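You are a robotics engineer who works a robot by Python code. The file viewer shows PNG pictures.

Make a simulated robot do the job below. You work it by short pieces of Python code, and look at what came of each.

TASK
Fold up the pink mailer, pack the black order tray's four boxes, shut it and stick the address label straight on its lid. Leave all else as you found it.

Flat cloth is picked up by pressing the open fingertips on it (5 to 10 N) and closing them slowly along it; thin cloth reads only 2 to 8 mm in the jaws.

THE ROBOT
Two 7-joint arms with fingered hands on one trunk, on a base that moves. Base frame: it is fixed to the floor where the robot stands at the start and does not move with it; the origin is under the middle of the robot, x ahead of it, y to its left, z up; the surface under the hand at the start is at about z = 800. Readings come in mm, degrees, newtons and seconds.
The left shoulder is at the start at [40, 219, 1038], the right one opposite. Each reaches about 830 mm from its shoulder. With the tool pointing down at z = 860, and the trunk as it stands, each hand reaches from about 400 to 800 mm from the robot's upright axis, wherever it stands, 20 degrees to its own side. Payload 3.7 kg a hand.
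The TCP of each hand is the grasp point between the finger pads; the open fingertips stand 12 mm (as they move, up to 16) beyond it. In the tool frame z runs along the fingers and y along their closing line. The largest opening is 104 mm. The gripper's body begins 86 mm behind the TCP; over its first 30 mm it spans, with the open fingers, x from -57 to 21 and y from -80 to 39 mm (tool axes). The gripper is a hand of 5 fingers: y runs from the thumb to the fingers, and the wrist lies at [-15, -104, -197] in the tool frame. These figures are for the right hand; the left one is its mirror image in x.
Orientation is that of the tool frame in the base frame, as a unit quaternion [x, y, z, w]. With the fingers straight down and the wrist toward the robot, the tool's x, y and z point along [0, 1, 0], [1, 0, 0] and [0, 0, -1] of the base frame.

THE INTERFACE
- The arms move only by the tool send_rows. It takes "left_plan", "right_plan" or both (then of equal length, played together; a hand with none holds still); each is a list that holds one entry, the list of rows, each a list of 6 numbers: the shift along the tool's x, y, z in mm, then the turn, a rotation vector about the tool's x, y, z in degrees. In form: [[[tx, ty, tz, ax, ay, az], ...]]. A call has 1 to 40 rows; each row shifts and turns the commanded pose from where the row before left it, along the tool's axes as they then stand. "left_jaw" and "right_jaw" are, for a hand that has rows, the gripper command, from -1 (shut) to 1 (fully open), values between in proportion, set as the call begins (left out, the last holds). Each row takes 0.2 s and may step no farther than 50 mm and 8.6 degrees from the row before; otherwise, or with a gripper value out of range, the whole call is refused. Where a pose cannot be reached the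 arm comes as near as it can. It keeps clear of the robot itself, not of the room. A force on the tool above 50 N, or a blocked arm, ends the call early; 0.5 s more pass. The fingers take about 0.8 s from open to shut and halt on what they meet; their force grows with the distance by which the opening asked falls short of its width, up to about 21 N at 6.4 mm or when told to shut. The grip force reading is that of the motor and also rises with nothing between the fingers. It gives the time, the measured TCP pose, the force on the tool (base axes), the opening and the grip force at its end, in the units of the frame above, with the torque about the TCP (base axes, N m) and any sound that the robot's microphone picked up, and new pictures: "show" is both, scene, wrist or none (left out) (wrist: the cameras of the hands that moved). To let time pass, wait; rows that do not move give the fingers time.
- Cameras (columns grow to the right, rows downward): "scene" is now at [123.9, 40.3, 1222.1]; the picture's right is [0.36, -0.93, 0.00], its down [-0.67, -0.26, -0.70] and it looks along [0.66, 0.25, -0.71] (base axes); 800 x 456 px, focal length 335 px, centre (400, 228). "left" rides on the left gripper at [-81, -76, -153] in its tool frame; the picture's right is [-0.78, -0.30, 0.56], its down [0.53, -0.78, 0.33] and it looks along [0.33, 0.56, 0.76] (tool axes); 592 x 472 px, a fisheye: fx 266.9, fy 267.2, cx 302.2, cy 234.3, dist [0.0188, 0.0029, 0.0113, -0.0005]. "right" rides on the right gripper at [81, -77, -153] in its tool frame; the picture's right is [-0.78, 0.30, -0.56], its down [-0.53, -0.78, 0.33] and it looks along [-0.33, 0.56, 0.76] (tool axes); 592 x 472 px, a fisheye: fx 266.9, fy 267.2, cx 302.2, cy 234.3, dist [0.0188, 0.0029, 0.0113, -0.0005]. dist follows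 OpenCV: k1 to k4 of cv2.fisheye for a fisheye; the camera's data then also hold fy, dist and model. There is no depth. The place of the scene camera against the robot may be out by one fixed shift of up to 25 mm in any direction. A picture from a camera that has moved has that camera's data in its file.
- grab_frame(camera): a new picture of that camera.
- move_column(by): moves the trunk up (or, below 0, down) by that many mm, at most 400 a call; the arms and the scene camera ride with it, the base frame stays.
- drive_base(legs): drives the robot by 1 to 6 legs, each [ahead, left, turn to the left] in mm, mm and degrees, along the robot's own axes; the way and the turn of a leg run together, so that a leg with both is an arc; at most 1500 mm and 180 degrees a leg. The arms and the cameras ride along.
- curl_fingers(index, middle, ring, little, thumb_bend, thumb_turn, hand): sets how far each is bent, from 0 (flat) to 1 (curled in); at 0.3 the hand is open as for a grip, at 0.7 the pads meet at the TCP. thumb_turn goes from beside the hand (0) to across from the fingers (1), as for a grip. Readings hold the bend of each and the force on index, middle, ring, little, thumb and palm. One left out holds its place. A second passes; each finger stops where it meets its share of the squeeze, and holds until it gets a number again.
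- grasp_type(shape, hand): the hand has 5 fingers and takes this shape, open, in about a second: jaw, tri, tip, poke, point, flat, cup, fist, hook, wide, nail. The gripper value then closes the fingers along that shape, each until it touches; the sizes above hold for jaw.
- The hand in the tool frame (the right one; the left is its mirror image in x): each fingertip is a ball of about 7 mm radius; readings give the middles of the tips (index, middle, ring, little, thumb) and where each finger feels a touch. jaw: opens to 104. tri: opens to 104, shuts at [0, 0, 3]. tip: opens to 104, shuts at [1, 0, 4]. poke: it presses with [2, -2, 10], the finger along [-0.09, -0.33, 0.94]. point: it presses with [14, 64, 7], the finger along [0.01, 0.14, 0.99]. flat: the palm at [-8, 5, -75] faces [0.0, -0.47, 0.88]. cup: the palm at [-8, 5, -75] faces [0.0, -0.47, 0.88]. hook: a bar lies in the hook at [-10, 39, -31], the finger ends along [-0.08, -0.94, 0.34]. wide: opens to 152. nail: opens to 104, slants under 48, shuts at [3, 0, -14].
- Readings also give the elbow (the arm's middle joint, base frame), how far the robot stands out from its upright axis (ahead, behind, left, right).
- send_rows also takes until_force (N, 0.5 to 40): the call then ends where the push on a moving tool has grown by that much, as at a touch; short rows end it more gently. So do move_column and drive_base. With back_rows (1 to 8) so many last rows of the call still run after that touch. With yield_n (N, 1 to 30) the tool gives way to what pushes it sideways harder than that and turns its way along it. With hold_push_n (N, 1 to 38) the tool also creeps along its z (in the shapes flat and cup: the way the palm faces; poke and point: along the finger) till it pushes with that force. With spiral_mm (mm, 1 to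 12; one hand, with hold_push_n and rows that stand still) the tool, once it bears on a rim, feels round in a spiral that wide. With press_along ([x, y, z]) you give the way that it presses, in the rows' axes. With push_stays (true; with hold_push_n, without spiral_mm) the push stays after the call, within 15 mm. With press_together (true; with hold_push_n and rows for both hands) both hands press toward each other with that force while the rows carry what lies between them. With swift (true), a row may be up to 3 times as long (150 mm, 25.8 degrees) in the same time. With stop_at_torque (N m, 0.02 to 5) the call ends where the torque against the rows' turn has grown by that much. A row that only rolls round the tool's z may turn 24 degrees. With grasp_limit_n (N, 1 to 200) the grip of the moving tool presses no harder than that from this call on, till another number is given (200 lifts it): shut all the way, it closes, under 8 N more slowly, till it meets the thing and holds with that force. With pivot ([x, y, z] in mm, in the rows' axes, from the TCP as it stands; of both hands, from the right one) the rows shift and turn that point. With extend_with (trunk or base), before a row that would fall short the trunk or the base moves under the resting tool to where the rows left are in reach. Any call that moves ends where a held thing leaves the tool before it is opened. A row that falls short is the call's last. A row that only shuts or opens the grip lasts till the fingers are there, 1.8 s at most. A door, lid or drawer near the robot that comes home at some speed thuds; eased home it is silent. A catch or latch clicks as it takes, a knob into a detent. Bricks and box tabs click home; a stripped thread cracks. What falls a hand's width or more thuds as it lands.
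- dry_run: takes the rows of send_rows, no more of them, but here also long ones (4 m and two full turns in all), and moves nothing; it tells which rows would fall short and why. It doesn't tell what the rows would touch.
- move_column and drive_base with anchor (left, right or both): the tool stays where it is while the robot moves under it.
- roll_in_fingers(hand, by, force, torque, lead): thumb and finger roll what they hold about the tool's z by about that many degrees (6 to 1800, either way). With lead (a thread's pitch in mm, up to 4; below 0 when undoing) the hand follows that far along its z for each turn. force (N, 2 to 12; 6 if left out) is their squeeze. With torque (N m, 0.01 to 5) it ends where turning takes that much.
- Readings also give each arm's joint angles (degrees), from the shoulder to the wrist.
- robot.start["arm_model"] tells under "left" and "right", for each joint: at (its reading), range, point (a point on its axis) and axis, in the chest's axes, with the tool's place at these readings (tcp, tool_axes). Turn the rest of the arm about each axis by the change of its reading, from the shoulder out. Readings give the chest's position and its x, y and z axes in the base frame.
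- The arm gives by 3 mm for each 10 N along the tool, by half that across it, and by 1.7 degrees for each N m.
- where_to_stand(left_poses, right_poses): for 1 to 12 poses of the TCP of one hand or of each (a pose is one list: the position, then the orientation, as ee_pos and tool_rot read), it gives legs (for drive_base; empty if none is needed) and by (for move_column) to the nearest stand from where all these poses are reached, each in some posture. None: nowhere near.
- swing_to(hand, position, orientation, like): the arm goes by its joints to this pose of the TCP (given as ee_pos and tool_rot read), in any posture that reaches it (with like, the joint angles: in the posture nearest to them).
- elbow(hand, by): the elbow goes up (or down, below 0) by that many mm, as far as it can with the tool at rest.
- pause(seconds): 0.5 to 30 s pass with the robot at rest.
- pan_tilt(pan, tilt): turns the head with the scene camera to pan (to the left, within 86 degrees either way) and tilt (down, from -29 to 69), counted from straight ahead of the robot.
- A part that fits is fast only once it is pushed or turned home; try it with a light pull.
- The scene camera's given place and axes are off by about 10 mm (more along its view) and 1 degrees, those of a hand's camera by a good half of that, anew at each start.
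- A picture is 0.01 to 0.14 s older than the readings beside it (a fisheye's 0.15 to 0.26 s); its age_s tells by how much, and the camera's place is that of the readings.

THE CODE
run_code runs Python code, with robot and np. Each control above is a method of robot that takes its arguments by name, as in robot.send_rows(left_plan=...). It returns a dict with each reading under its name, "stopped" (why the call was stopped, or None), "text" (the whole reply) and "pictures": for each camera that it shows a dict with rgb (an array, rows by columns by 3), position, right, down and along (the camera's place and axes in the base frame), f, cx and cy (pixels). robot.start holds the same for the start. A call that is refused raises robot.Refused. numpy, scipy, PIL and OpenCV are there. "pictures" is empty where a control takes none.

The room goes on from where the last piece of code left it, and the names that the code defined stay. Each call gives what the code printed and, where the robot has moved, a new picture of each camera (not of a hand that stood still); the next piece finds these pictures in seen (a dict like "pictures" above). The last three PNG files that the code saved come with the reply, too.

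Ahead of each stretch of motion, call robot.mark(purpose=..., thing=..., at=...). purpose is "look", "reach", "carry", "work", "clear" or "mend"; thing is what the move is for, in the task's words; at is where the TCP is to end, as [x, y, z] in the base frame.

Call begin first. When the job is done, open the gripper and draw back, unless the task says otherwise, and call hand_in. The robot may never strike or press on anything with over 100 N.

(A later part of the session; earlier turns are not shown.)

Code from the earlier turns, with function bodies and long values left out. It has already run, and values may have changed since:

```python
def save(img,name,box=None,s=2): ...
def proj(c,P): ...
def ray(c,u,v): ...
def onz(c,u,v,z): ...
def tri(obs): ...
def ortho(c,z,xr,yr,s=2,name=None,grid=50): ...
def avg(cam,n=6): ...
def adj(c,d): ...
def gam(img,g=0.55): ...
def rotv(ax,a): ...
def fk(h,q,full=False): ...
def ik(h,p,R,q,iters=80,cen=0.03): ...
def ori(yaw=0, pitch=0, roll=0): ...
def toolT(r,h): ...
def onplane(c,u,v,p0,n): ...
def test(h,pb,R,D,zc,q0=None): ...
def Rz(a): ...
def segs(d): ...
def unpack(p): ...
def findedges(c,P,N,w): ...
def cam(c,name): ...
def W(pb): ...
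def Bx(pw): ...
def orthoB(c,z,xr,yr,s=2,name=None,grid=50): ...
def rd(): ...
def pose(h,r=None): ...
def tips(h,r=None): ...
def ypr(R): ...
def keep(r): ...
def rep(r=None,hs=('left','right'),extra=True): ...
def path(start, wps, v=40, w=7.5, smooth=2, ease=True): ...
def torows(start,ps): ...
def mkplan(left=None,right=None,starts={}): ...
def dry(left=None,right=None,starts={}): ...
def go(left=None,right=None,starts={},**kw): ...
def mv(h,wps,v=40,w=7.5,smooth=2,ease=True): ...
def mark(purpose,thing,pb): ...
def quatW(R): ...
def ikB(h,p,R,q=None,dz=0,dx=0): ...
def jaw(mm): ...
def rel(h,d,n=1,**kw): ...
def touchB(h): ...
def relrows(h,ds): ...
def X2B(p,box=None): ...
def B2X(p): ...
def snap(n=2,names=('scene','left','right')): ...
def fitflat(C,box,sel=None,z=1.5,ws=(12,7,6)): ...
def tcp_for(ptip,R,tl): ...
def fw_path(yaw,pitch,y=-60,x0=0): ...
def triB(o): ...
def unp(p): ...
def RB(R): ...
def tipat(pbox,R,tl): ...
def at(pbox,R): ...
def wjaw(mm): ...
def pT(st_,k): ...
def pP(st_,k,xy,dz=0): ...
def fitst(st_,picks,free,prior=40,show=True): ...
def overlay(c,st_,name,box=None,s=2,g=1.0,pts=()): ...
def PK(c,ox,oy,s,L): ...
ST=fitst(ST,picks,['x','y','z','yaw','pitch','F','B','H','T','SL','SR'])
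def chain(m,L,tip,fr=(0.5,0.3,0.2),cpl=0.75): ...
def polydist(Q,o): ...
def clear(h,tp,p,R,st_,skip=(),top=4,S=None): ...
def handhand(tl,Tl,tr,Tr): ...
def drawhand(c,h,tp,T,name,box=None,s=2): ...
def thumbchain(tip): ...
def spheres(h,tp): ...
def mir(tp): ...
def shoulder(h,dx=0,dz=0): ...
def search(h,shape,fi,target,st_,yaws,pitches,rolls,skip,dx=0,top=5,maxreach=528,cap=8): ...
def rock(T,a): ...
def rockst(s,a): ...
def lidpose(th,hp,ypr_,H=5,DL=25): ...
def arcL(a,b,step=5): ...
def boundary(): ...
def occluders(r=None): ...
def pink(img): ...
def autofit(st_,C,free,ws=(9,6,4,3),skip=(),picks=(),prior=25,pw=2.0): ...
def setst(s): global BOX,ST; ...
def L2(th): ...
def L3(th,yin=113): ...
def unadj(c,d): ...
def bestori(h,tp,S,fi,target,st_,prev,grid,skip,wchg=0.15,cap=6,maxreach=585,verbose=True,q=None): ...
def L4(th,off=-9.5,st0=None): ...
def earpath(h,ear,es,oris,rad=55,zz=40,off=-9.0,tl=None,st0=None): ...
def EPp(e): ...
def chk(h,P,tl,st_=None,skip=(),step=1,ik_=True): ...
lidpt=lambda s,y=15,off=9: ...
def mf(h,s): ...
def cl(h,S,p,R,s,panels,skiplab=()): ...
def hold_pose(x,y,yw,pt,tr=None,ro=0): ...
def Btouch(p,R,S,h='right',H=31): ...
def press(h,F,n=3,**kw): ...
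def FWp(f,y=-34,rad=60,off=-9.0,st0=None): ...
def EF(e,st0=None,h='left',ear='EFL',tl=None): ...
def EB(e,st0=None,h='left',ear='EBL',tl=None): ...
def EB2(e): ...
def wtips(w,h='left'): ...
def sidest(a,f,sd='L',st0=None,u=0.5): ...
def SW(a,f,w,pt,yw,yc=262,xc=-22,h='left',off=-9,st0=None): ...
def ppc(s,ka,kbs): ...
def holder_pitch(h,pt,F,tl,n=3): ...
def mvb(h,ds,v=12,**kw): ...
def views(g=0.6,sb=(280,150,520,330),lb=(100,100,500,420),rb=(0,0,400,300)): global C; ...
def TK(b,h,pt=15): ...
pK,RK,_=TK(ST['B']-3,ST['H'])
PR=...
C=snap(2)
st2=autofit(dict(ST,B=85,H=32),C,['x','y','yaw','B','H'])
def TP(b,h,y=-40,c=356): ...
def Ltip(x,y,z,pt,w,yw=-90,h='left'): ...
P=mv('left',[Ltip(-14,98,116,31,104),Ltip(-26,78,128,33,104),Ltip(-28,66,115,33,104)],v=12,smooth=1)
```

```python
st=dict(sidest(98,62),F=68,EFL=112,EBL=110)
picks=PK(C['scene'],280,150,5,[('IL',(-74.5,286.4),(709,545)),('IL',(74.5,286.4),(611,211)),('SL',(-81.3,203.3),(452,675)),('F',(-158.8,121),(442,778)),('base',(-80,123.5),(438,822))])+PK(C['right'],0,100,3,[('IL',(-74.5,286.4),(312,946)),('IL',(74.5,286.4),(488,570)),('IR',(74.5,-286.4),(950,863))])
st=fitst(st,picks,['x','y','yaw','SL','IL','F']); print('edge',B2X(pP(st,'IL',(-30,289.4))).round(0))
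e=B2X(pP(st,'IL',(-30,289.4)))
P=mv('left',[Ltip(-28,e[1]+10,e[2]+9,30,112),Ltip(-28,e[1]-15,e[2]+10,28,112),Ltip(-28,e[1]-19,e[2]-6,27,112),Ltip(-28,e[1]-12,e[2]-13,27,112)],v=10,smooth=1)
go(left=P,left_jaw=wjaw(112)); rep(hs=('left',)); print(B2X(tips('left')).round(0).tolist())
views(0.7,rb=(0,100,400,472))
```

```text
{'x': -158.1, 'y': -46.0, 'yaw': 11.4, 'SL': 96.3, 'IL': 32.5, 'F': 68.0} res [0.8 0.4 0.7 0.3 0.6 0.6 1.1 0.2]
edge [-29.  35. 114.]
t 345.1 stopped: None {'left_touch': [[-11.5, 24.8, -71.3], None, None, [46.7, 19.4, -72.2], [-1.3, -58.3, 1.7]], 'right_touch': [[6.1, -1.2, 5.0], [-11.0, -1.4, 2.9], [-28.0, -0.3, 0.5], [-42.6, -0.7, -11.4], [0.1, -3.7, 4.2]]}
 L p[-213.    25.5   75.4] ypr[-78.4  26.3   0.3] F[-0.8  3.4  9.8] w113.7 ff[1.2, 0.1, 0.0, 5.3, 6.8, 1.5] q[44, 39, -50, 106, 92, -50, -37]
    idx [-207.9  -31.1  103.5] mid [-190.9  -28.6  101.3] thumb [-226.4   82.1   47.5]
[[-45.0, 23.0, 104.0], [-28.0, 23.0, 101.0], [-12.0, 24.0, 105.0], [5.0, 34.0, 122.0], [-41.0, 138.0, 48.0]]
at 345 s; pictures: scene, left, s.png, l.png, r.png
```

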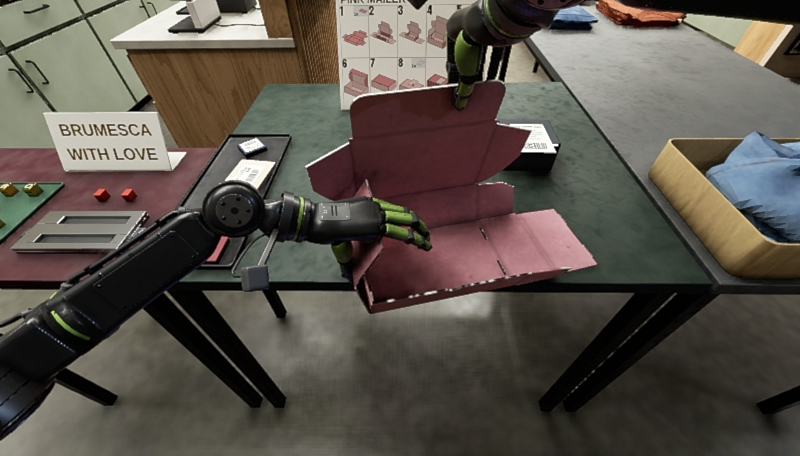

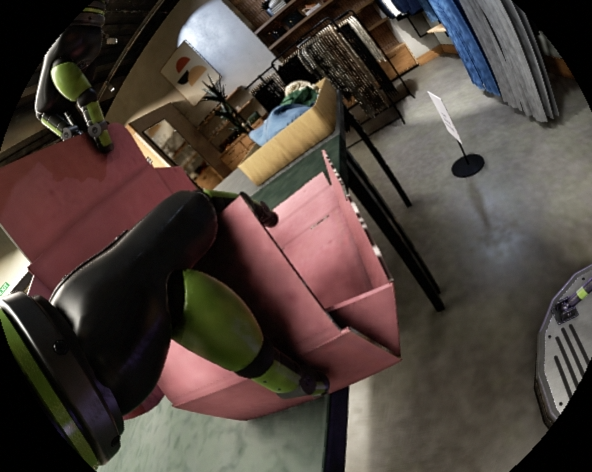

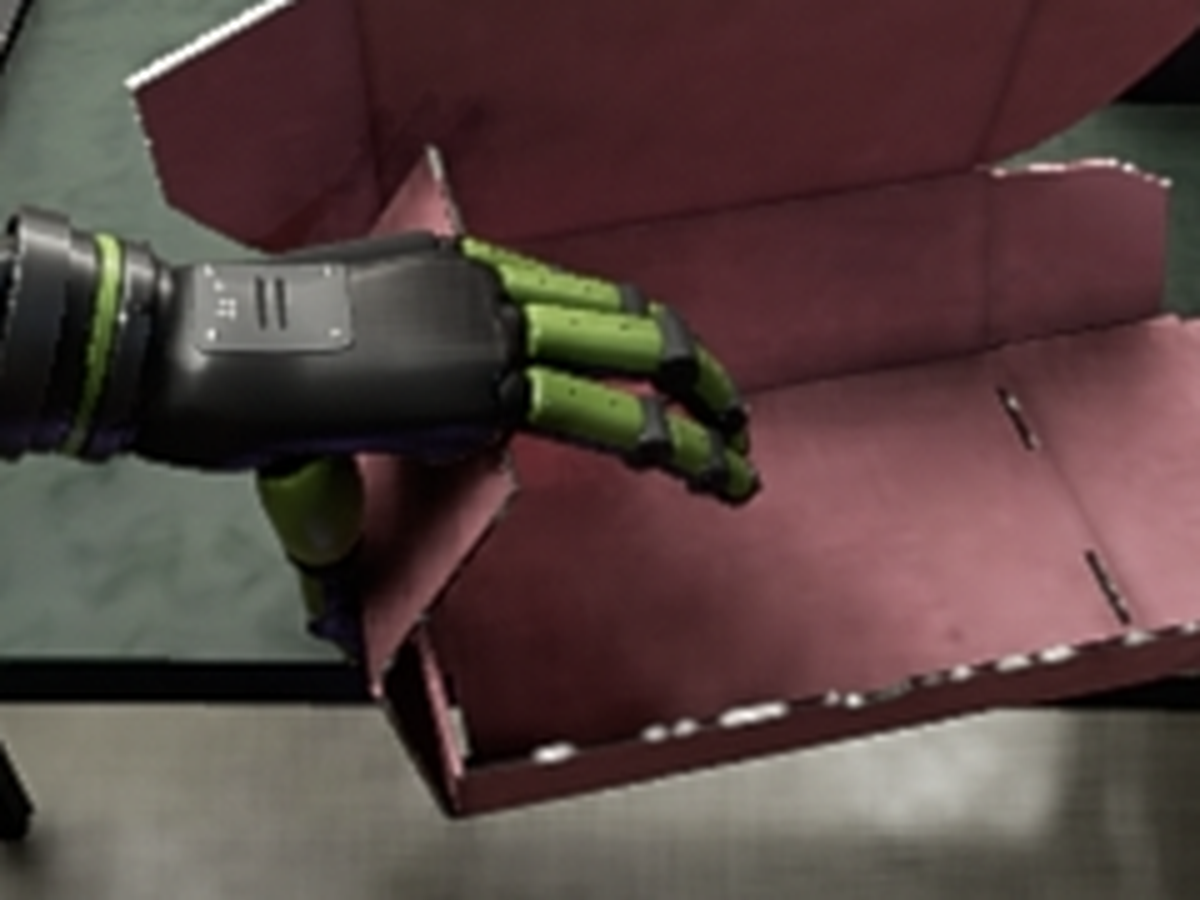

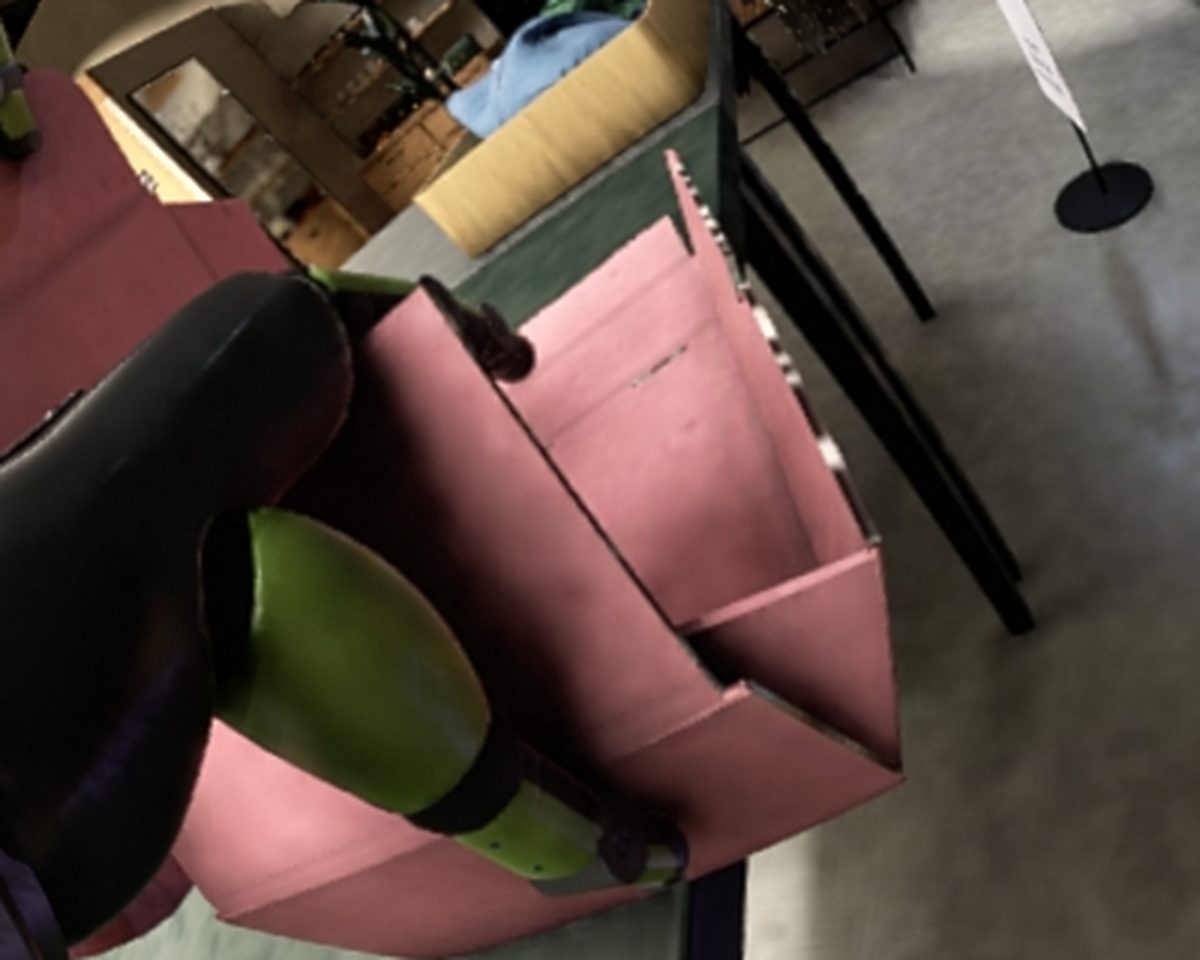

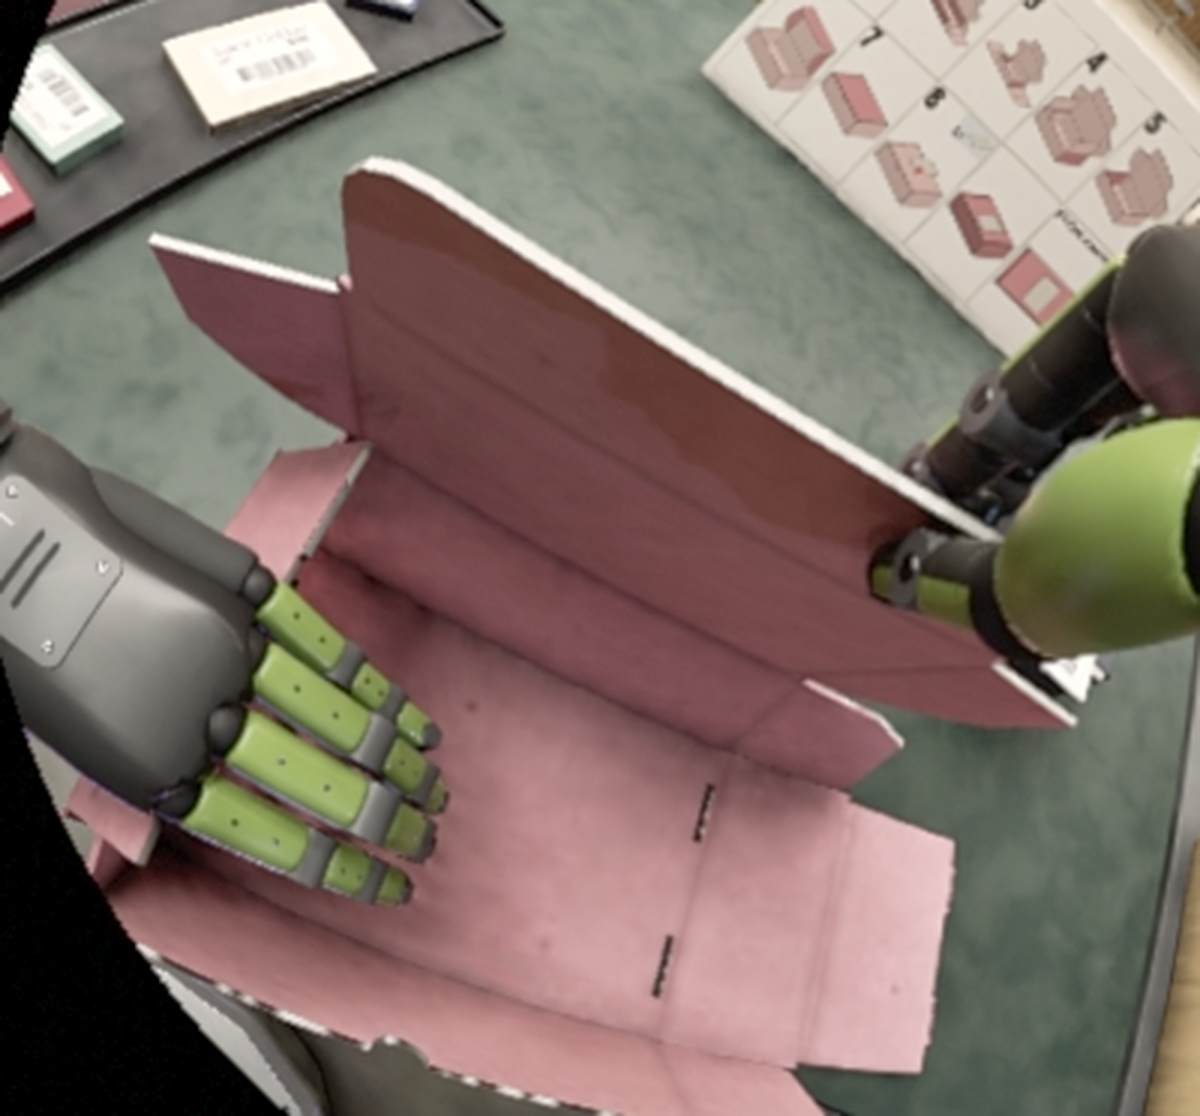

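```python
st=dict(sidest(75,50),F=68,EFL=82,EBL=85,B=72,H=30)
picks=PK(C['scene'],280,150,5,[('IL',(-74.5,286.4),(515,490)),('IL',(74.5,286.4),(433,148)),('SL',(-81.3,203.3),(375,695)),('F',(-158.8,121),(462,778)),('base',(-80,123.5),(455,818)),('EBR',(140.5,-196.5),(1170,183))])+PK(C['right'],0,100,3,[('IL',(74.5,286.4),(369,445)),('IR',(74.5,-286.4),(953,840)),('IR',(-74.5,-286.4),(921,1072)),('DL',(284.5,182.8),(152,240)),('H',(159.3,-113),(806,684))])+PK(C['left'],100,100,3,[('SL',(-81.3,203.3),(745,685)),('F',(-158.8,121),(877,545)),('base',(-80,123.5),(903,778))])
st=fitst(st,picks,['x','y','yaw','SL','IL','F','B','H']); setst(st)
overlay(C['scene'],st,'s.png',(200,0,640,400),3)
rep(); print(mf('right',0.5))
```

```text
{'x': -153.1, 'y': -47.7, 'yaw': 13.2, 'SL': 79.1, 'IL': 18.2, 'F': 68.8, 'B': 71.4, 'H': 30.8} res [1.5 2.  2.3 1.8 0.5 1.9 3.5 1.1 0.6 1.1 3.7 3.1 0.4 1.3]
t 345.1 stopped: None {'left_touch': [[-11.5, 24.8, -71.3], None, None, [46.7, 19.4, -72.2], [-1.3, -58.3, 1.7]], 'right_touch': [[6.1, -1.2, 5.0], [-11.0, -1.4, 2.9], [-28.0, -0.3, 0.5], [-42.6, -0.7, -11.4], [0.1, -3.7, 4.2]]}
 L p[-213.    25.5   75.4] ypr[-78.4  26.3   0.3] F[-0.8  3.4  9.8] w113.7 ff[1.2, 0.1, 0.0, 5.3, 6.8, 1.5] q[44, 39, -50, 106, 92, -50, -37]
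    idx [-207.9  -31.1  103.5] mid [-190.9  -28.6  101.3] thumb [-226.4   82.1   47.5]
 R p[-86.7 -69.8 273.2] ypr[11.6 11.  -0.1] F[-0.1 -0.6  0.2] w0.3 ff[6.6, 0.7, 3.2, 2.1, 12.8, 0.0] q[117, 33, -102, 99, 72, -63, 62]
    idx [-84.7 -62.8 269.6] mid [-79.5 -79.3 271.2] thumb [-95.  -71.2 267.6]
(array([-0.2, -0. ,  0.5]), [6.9, 0.4, 3.3, 1.7, 12.3, 0.1])
at 346 s; pictures: scene, left, s.png
```

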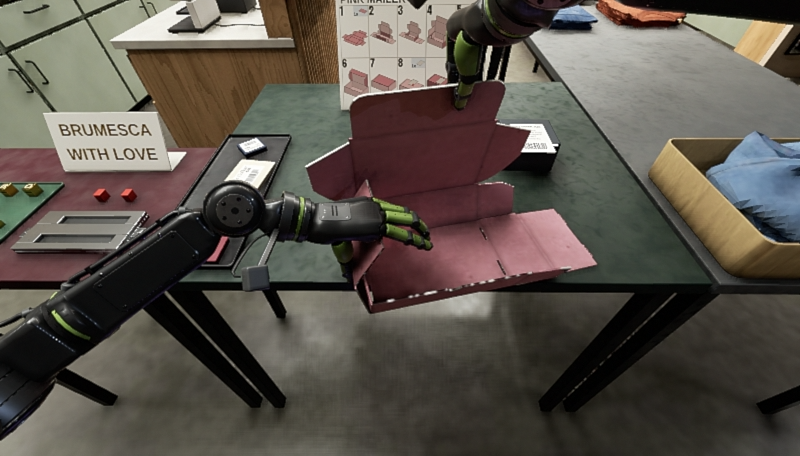

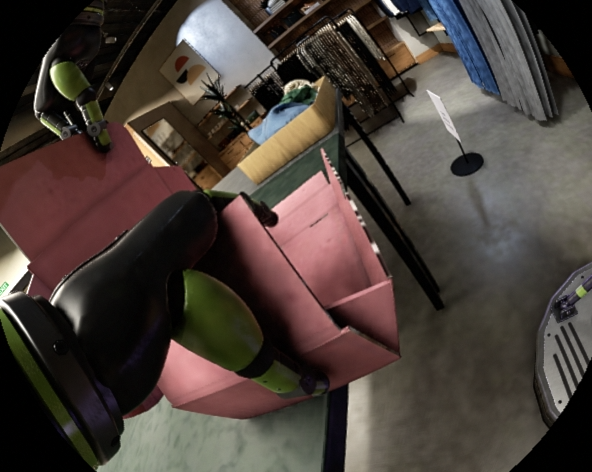

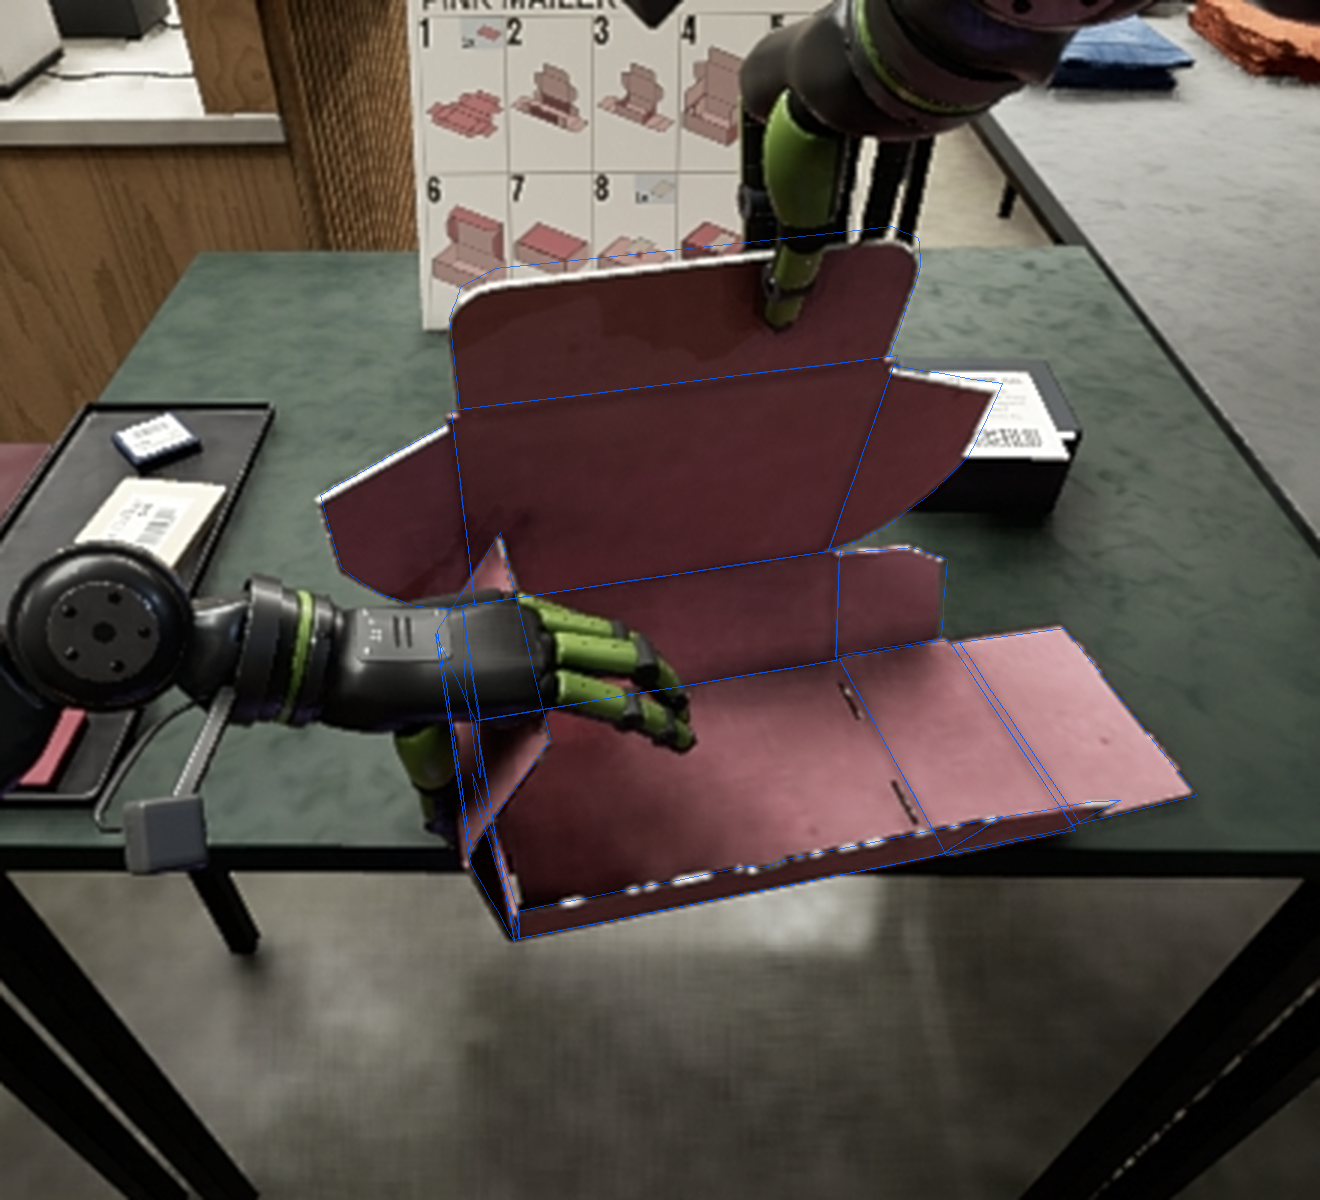

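```python
tw=wtips(113)
def Lth(x,y,z,pt=24,yw=-90): 
    R=RB(ori(yw,pt,0)); return X2B((x,y,z))-R@tw[4],R
print(B2X(tips('left')[4]).round(0))
P=mv('left',[Lth(-48,163,74),Lth(-134,152,72),Lth(-136,62,58)],v=28,smooth=1.2)
rest=sidest(70,46); rest.update(EFL=75)
chk('left',P,tw,rest)
P2=path(P[-1],[Lth(-112,60,56),Lth(-89,60,56)],v=10,smooth=0); print(clear('left',tw,*P2[-1],dict(rest,F=90),[('F',['t3'])]))
dry(left=P+P2);
```

```text
[-40. 144.  48.]
0 [-217.   32.   86.] [(-4.9, 'SL', 't3'), (-4.8, 'UL', 't3')] e   0 a  0 mar  36 q[ 42.  39. -46. 108.  90. -53. -34.] e
1 [-231.   40.   99.] [(2.5, 'SL', 't3'), (2.5, 'UL', 't3')] e   0 a  0 mar  31 q[ 42.  41. -45. 113.  88. -54. -29.] e
2 [-255.   31.   98.] [(-0.4, 'SL', 't3'), (0.8, 'UL', 't3')] e   0 a  0 mar  26 q[ 41.  42. -46. 118.  84. -53. -24.] e
3 [-280.   22.   98.] [(17.8, 'IL', 'palm'), (18.5, 'SL', 't3')] e   0 a  0 mar  21 q[ 40.  44. -48. 123.  80. -51. -19.] e
4 [-302.   11.   97.] [(19.5, 'IL', 'palm'), (28.3, 'F', 't3')] e   0 a  0 mar  16 q[ 40.  44. -50. 128.  75. -50. -13.] e
5 [-300.  -13.   93.] [(17.9, 'IL', 'palm'), (18.1, 'F', 't3')] e   0 a  0 mar  18 q[ 42.  40. -54. 126.  70. -50. -10.] e
6 [-294.  -38.   89.] [(17.5, 'F', 't3'), (18.0, 'IL', 'palm')] e   0 a  0 mar  21 q[ 44.  35. -57. 123.  66. -50.  -7.] e
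7 [-289.  -63.   85.] [(17.7, 'F', 't3'), (19.9, 'IL', 'palm')] e   0 a  0 mar  24 q[ 46.  31. -59. 120.  63. -50.  -5.] e
8 [-286.  -76.   83.] [(18.0, 'F', 't3'), (22.7, 'IL', 'ring')] e   0 a  0 mar  25 q[ 47.  29. -61. 119.  61. -49.  -3.] e
[(-1.3, 'F', 't2'), (-1.1, 'IL', 'ring'), (44.1, 'EFL', 't2'), (47.2, 'base', 't3')]
dry: every row is in reach
left fingertips at the last pose, as now bent (base frame): [[243.0, 186.0, 902.0], [260.0, 188.0, 901.0], [276.0, 191.0, 905.0], [291.0, 202.0, 922.0], [238.0, 305.0, 851.0]]
at 346 s; pictures: scene
```

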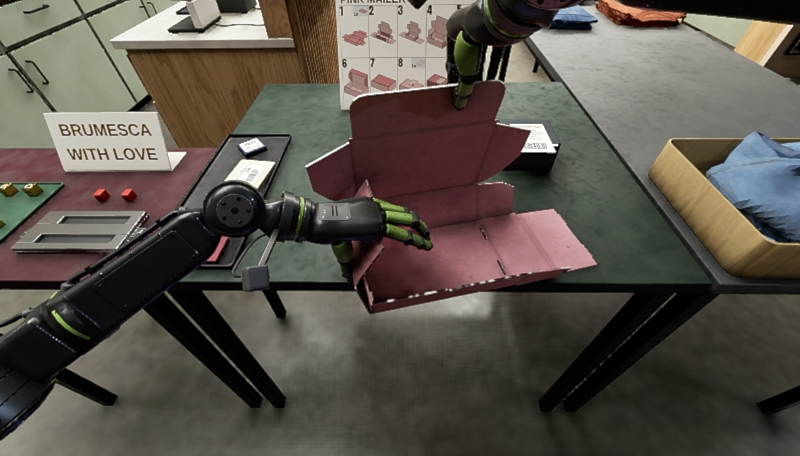

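```python
P=mv('left',[Lth(-46,176,76),Lth(-134,166,72,20,-84),Lth(-136,66,58,16,-76)],v=30,smooth=1.2)
P2=path(P[-1],[Lth(-112,62,56,16,-76),Lth(-88,62,56,16,-76)],v=10,smooth=0); print(clear('left',tw,*P2[-1],dict(rest,F=90),[('F',['t3'])]))
p,R=pose('right'); dn=R[:,2]
PR=[(p+dn*5*min(1,(i+1)/3),R) for i in range(len(P))]
mark('mend','pink mailer front wall: set it upright',P2[-1][0]); go(left=P,right=PR); print(mf('right',0.5))
P2=mv('left',[Lth(-112,62,56,16,-76),Lth(-88,62,56,16,-76)],v=10,smooth=0); go(left=P2); rep()
C=snap(2); st2=autofit(dict(rest,F=88),C,['x','y','yaw','F','SL','IL','B','H'])
overlay(C['scene'],st2,'s.png',(200,0,640,400),3)
save(C['left']['rgb'],'l.png',None,2); overlay(C['right'],st2,'r.png',None,2)
```

```text
[(-1.3, 'F', 't2'), (9.8, 'IL', 'ring'), (45.8, 'EFL', 't2'), (47.1, 'base', 't3')]
(array([-0.1,  0.3,  2.1]), [8.2, 1.1, 2.7, 0.6, 11.9, 0.0])
t 350.9 stopped: None {'left_touch': [None, None, None, None, [7.7, -56.9, -23.3]], 'right_touch': [[6.0, 0.1, 5.2], [-11.3, -0.4, 3.2], [-26.8, -0.7, 0.4], None, [0.0, -3.1, 2.5]]}
 L p[-223.8  -62.9   71.8] ypr[-62.7  16.1   0. ] F[-1.2  0.1 -0.8] w109.4 ff[0.0, 0.1, 0.0, 0.1, 0.7, 0.0] q[48, 23, -58, 112, 49, -61, 9]
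    idx [-201.  -118.9   87.4] mid [-186.1 -112.1   87.1] thumb [-252.3   -8.2   55.1]
 R p[-84.4 -70.7 269.2] ypr[11.3 11.  -0.1] F[0.9 0.5 2.7] w0.3 ff[8.3, 1.1, 2.4, 0.2, 11.3, 0.0] q[117, 33, -102, 99, 71, -63, 63]
    idx [-80.5 -64.1 265.1] mid [-77.7 -80.3 267.8] thumb [-92.7 -72.  263.6]
{'x': (-147.9, 1.2), 'y': (-43.2, 0.6), 'yaw': (10.3, 0.3), 'F': (81.5, 1.0), 'SL': (62.8, 4.9), 'IL': (23.0, 25.0), 'B': (65.7, 0.7), 'H': (41.2, 1.0)} [55, 16, 63] med 0.36
at 351 s; pictures: scene, right, left, s.png, l.png, r.png
```

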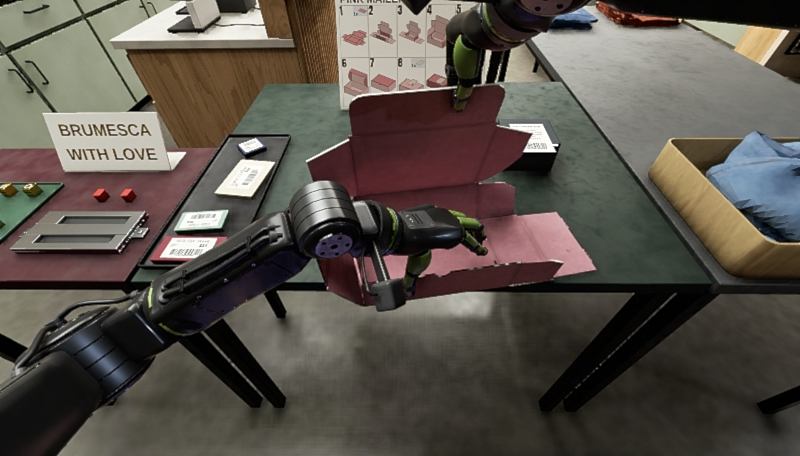

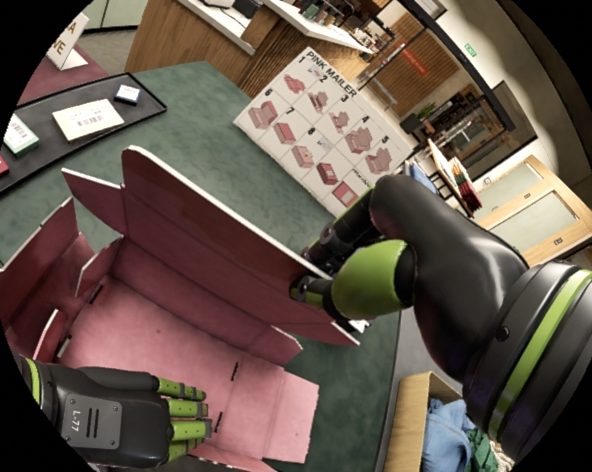

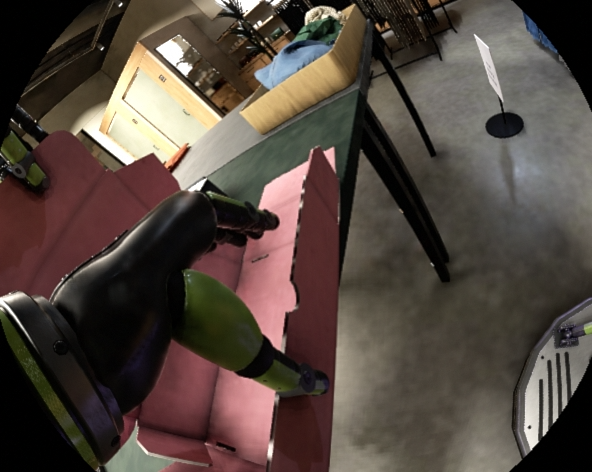

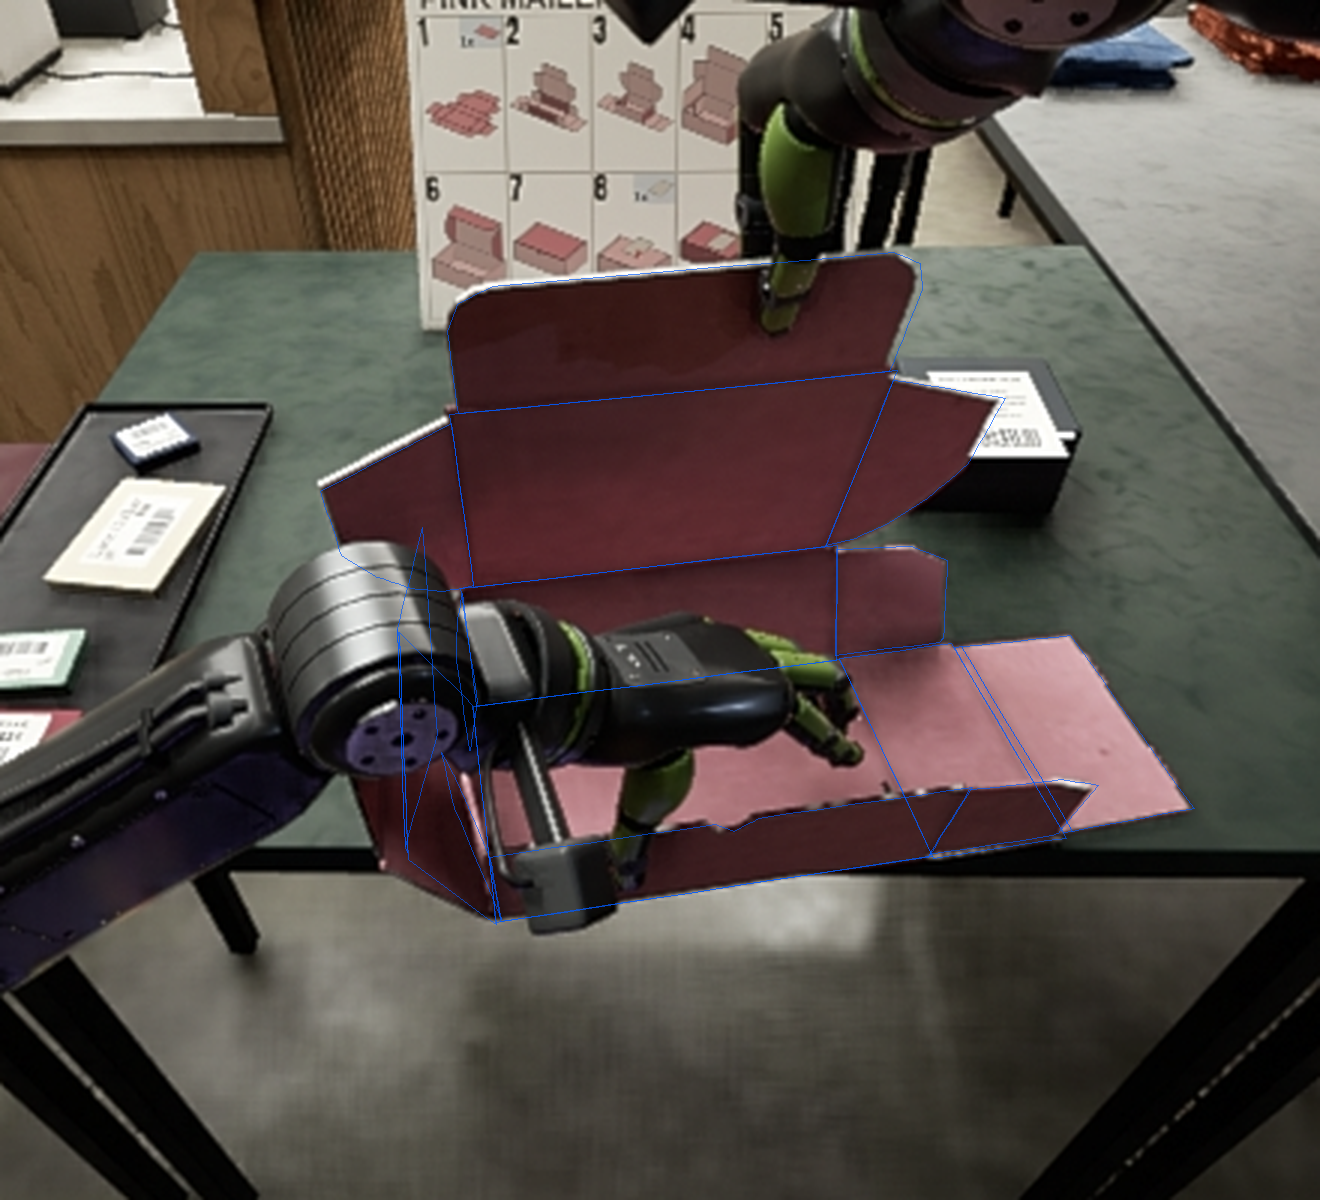

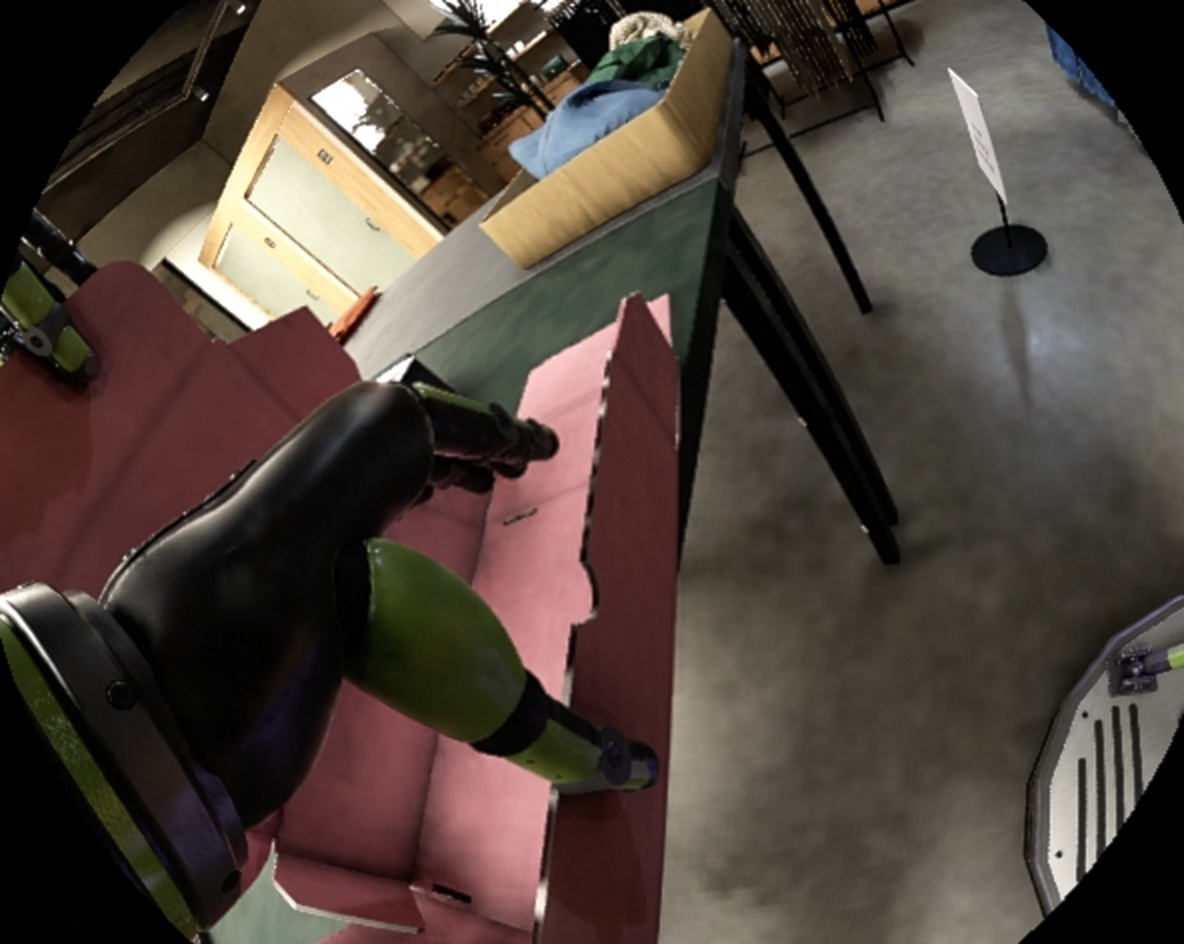

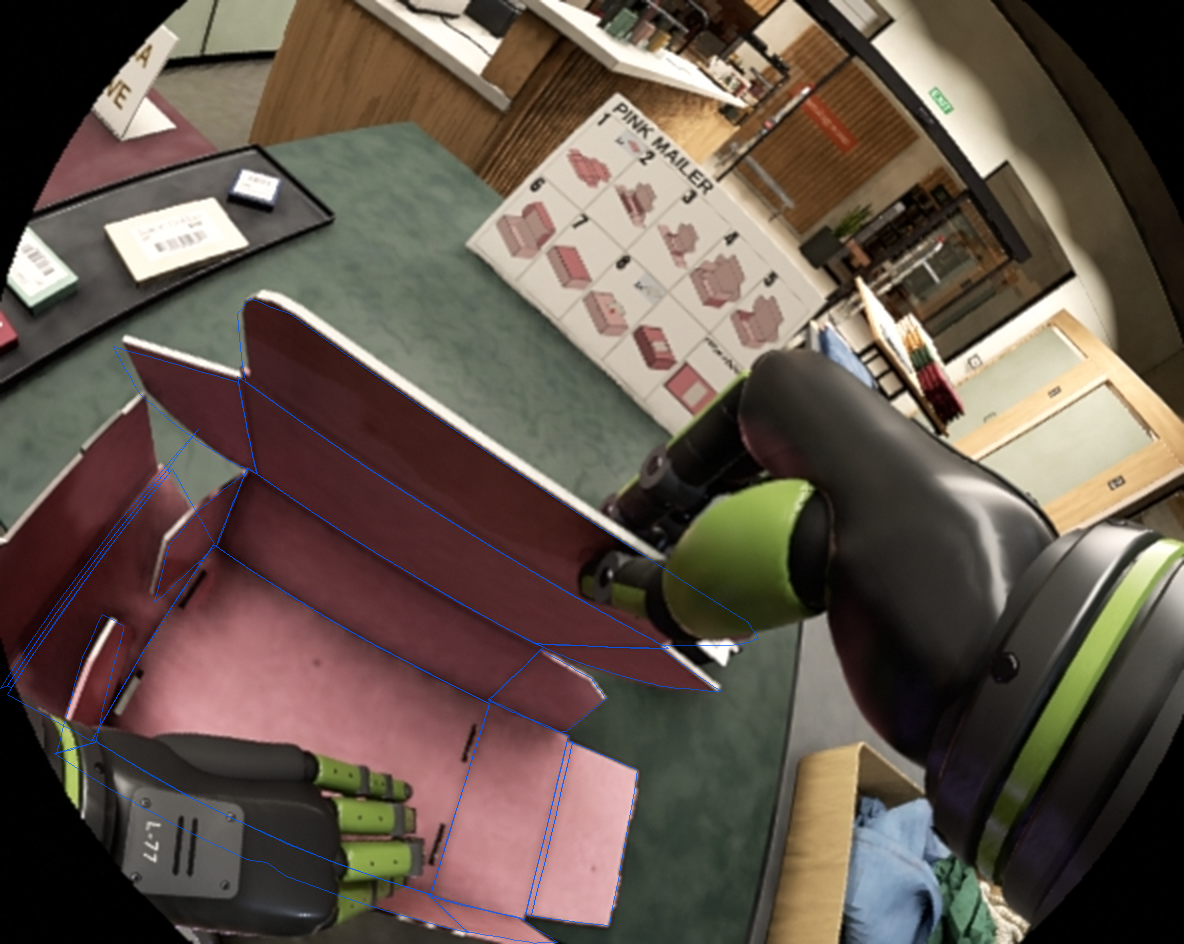

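```python
print(ST); print(st2)
C=snap(2)
save(C['scene']['rgb'],'s.png',None,2) if False else None
```

```text
{'x': -153.08574248016313, 'y': -47.74310832556377, 'z': 2.0, 'yaw': 13.195494559029651, 'pitch': 0, 'roll': 0, 'F': 68.78461481247324, 'B': 71.39003345331442, 'H': 30.817285584192607, 'T': 0, 'EFL': 82, 'EBL': 85, 'DL': 12.5, 'SL': 79.11026904490028, 'UL': 25.0, 'IL': 18.177626340125723, 'EFR': 0, 'EBR': 0, 'DR': 0, 'SR': 0.0, 'UR': 0.0, 'IR': 0.0}
{'x': -147.8591822933936, 'y': -43.165309449967765, 'z': 2.0, 'yaw': 10.288666094440014, 'pitch': 0, 'roll': 0, 'F': 81.50596846551072, 'B': 65.74491045325044, 'H': 41.21507087877401, 'T': 0, 'EFL': 75, 'EBL': 85, 'DL': 12.5, 'SL': 62.787303528605506, 'UL': 23.0, 'IL': 23.0, 'EFR': 0, 'EBR': 0, 'DR': 0, 'SR': 0.0, 'UR': 0.0, 'IR': 0.0}
at 351 s; pictures: none, as the robot has not moved
```

```python
setst(st2)
C=snap(2)
import types
print({k:type(v) for k,v in C.items()})
print(C['scene'].keys() if isinstance(C['scene'],dict) else dir(C['scene']))
overlay(C['scene'],ST,'s.png',(200,60,600,400),3)
save(C['left']['rgb'],'l.png',None,2)
save(C['right']['rgb'],'r.png',None,2)
rep()
```

```text
{'scene': <class 'dict'>, 'left': <class 'dict'>, 'right': <class 'dict'>}
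dict_keys(['position', 'right', 'down', 'along', 'f', 'cx', 'cy', 'age_s', 'rgb'])
t 350.9 stopped: None {'left_touch': [None, None, None, None, [7.7, -56.9, -23.3]], 'right_touch': [[6.0, 0.1, 5.2], [-11.3, -0.4, 3.2], [-26.8, -0.7, 0.4], None, [0.0, -3.1, 2.5]]}
 L p[-223.8  -62.9   71.8] ypr[-62.7  16.1   0. ] F[-1.2  0.1 -0.8] w109.4 ff[0.0, 0.1, 0.0, 0.1, 0.7, 0.0] q[48, 23, -58, 112, 49, -61, 9]
    idx [-201.  -118.9   87.4] mid [-186.1 -112.1   87.1] thumb [-252.3   -8.2   55.1]
 R p[-84.4 -70.7 269.2] ypr[11.3 11.  -0.1] F[0.9 0.5 2.7] w0.3 ff[8.3, 1.1, 2.4, 0.2, 11.3, 0.0] q[117, 33, -102, 99, 71, -63, 63]
    idx [-80.5 -64.1 265.1] mid [-77.7 -80.3 267.8] thumb [-92.7 -72.  263.6]
at 351 s; pictures: s.png, l.png, r.png
```

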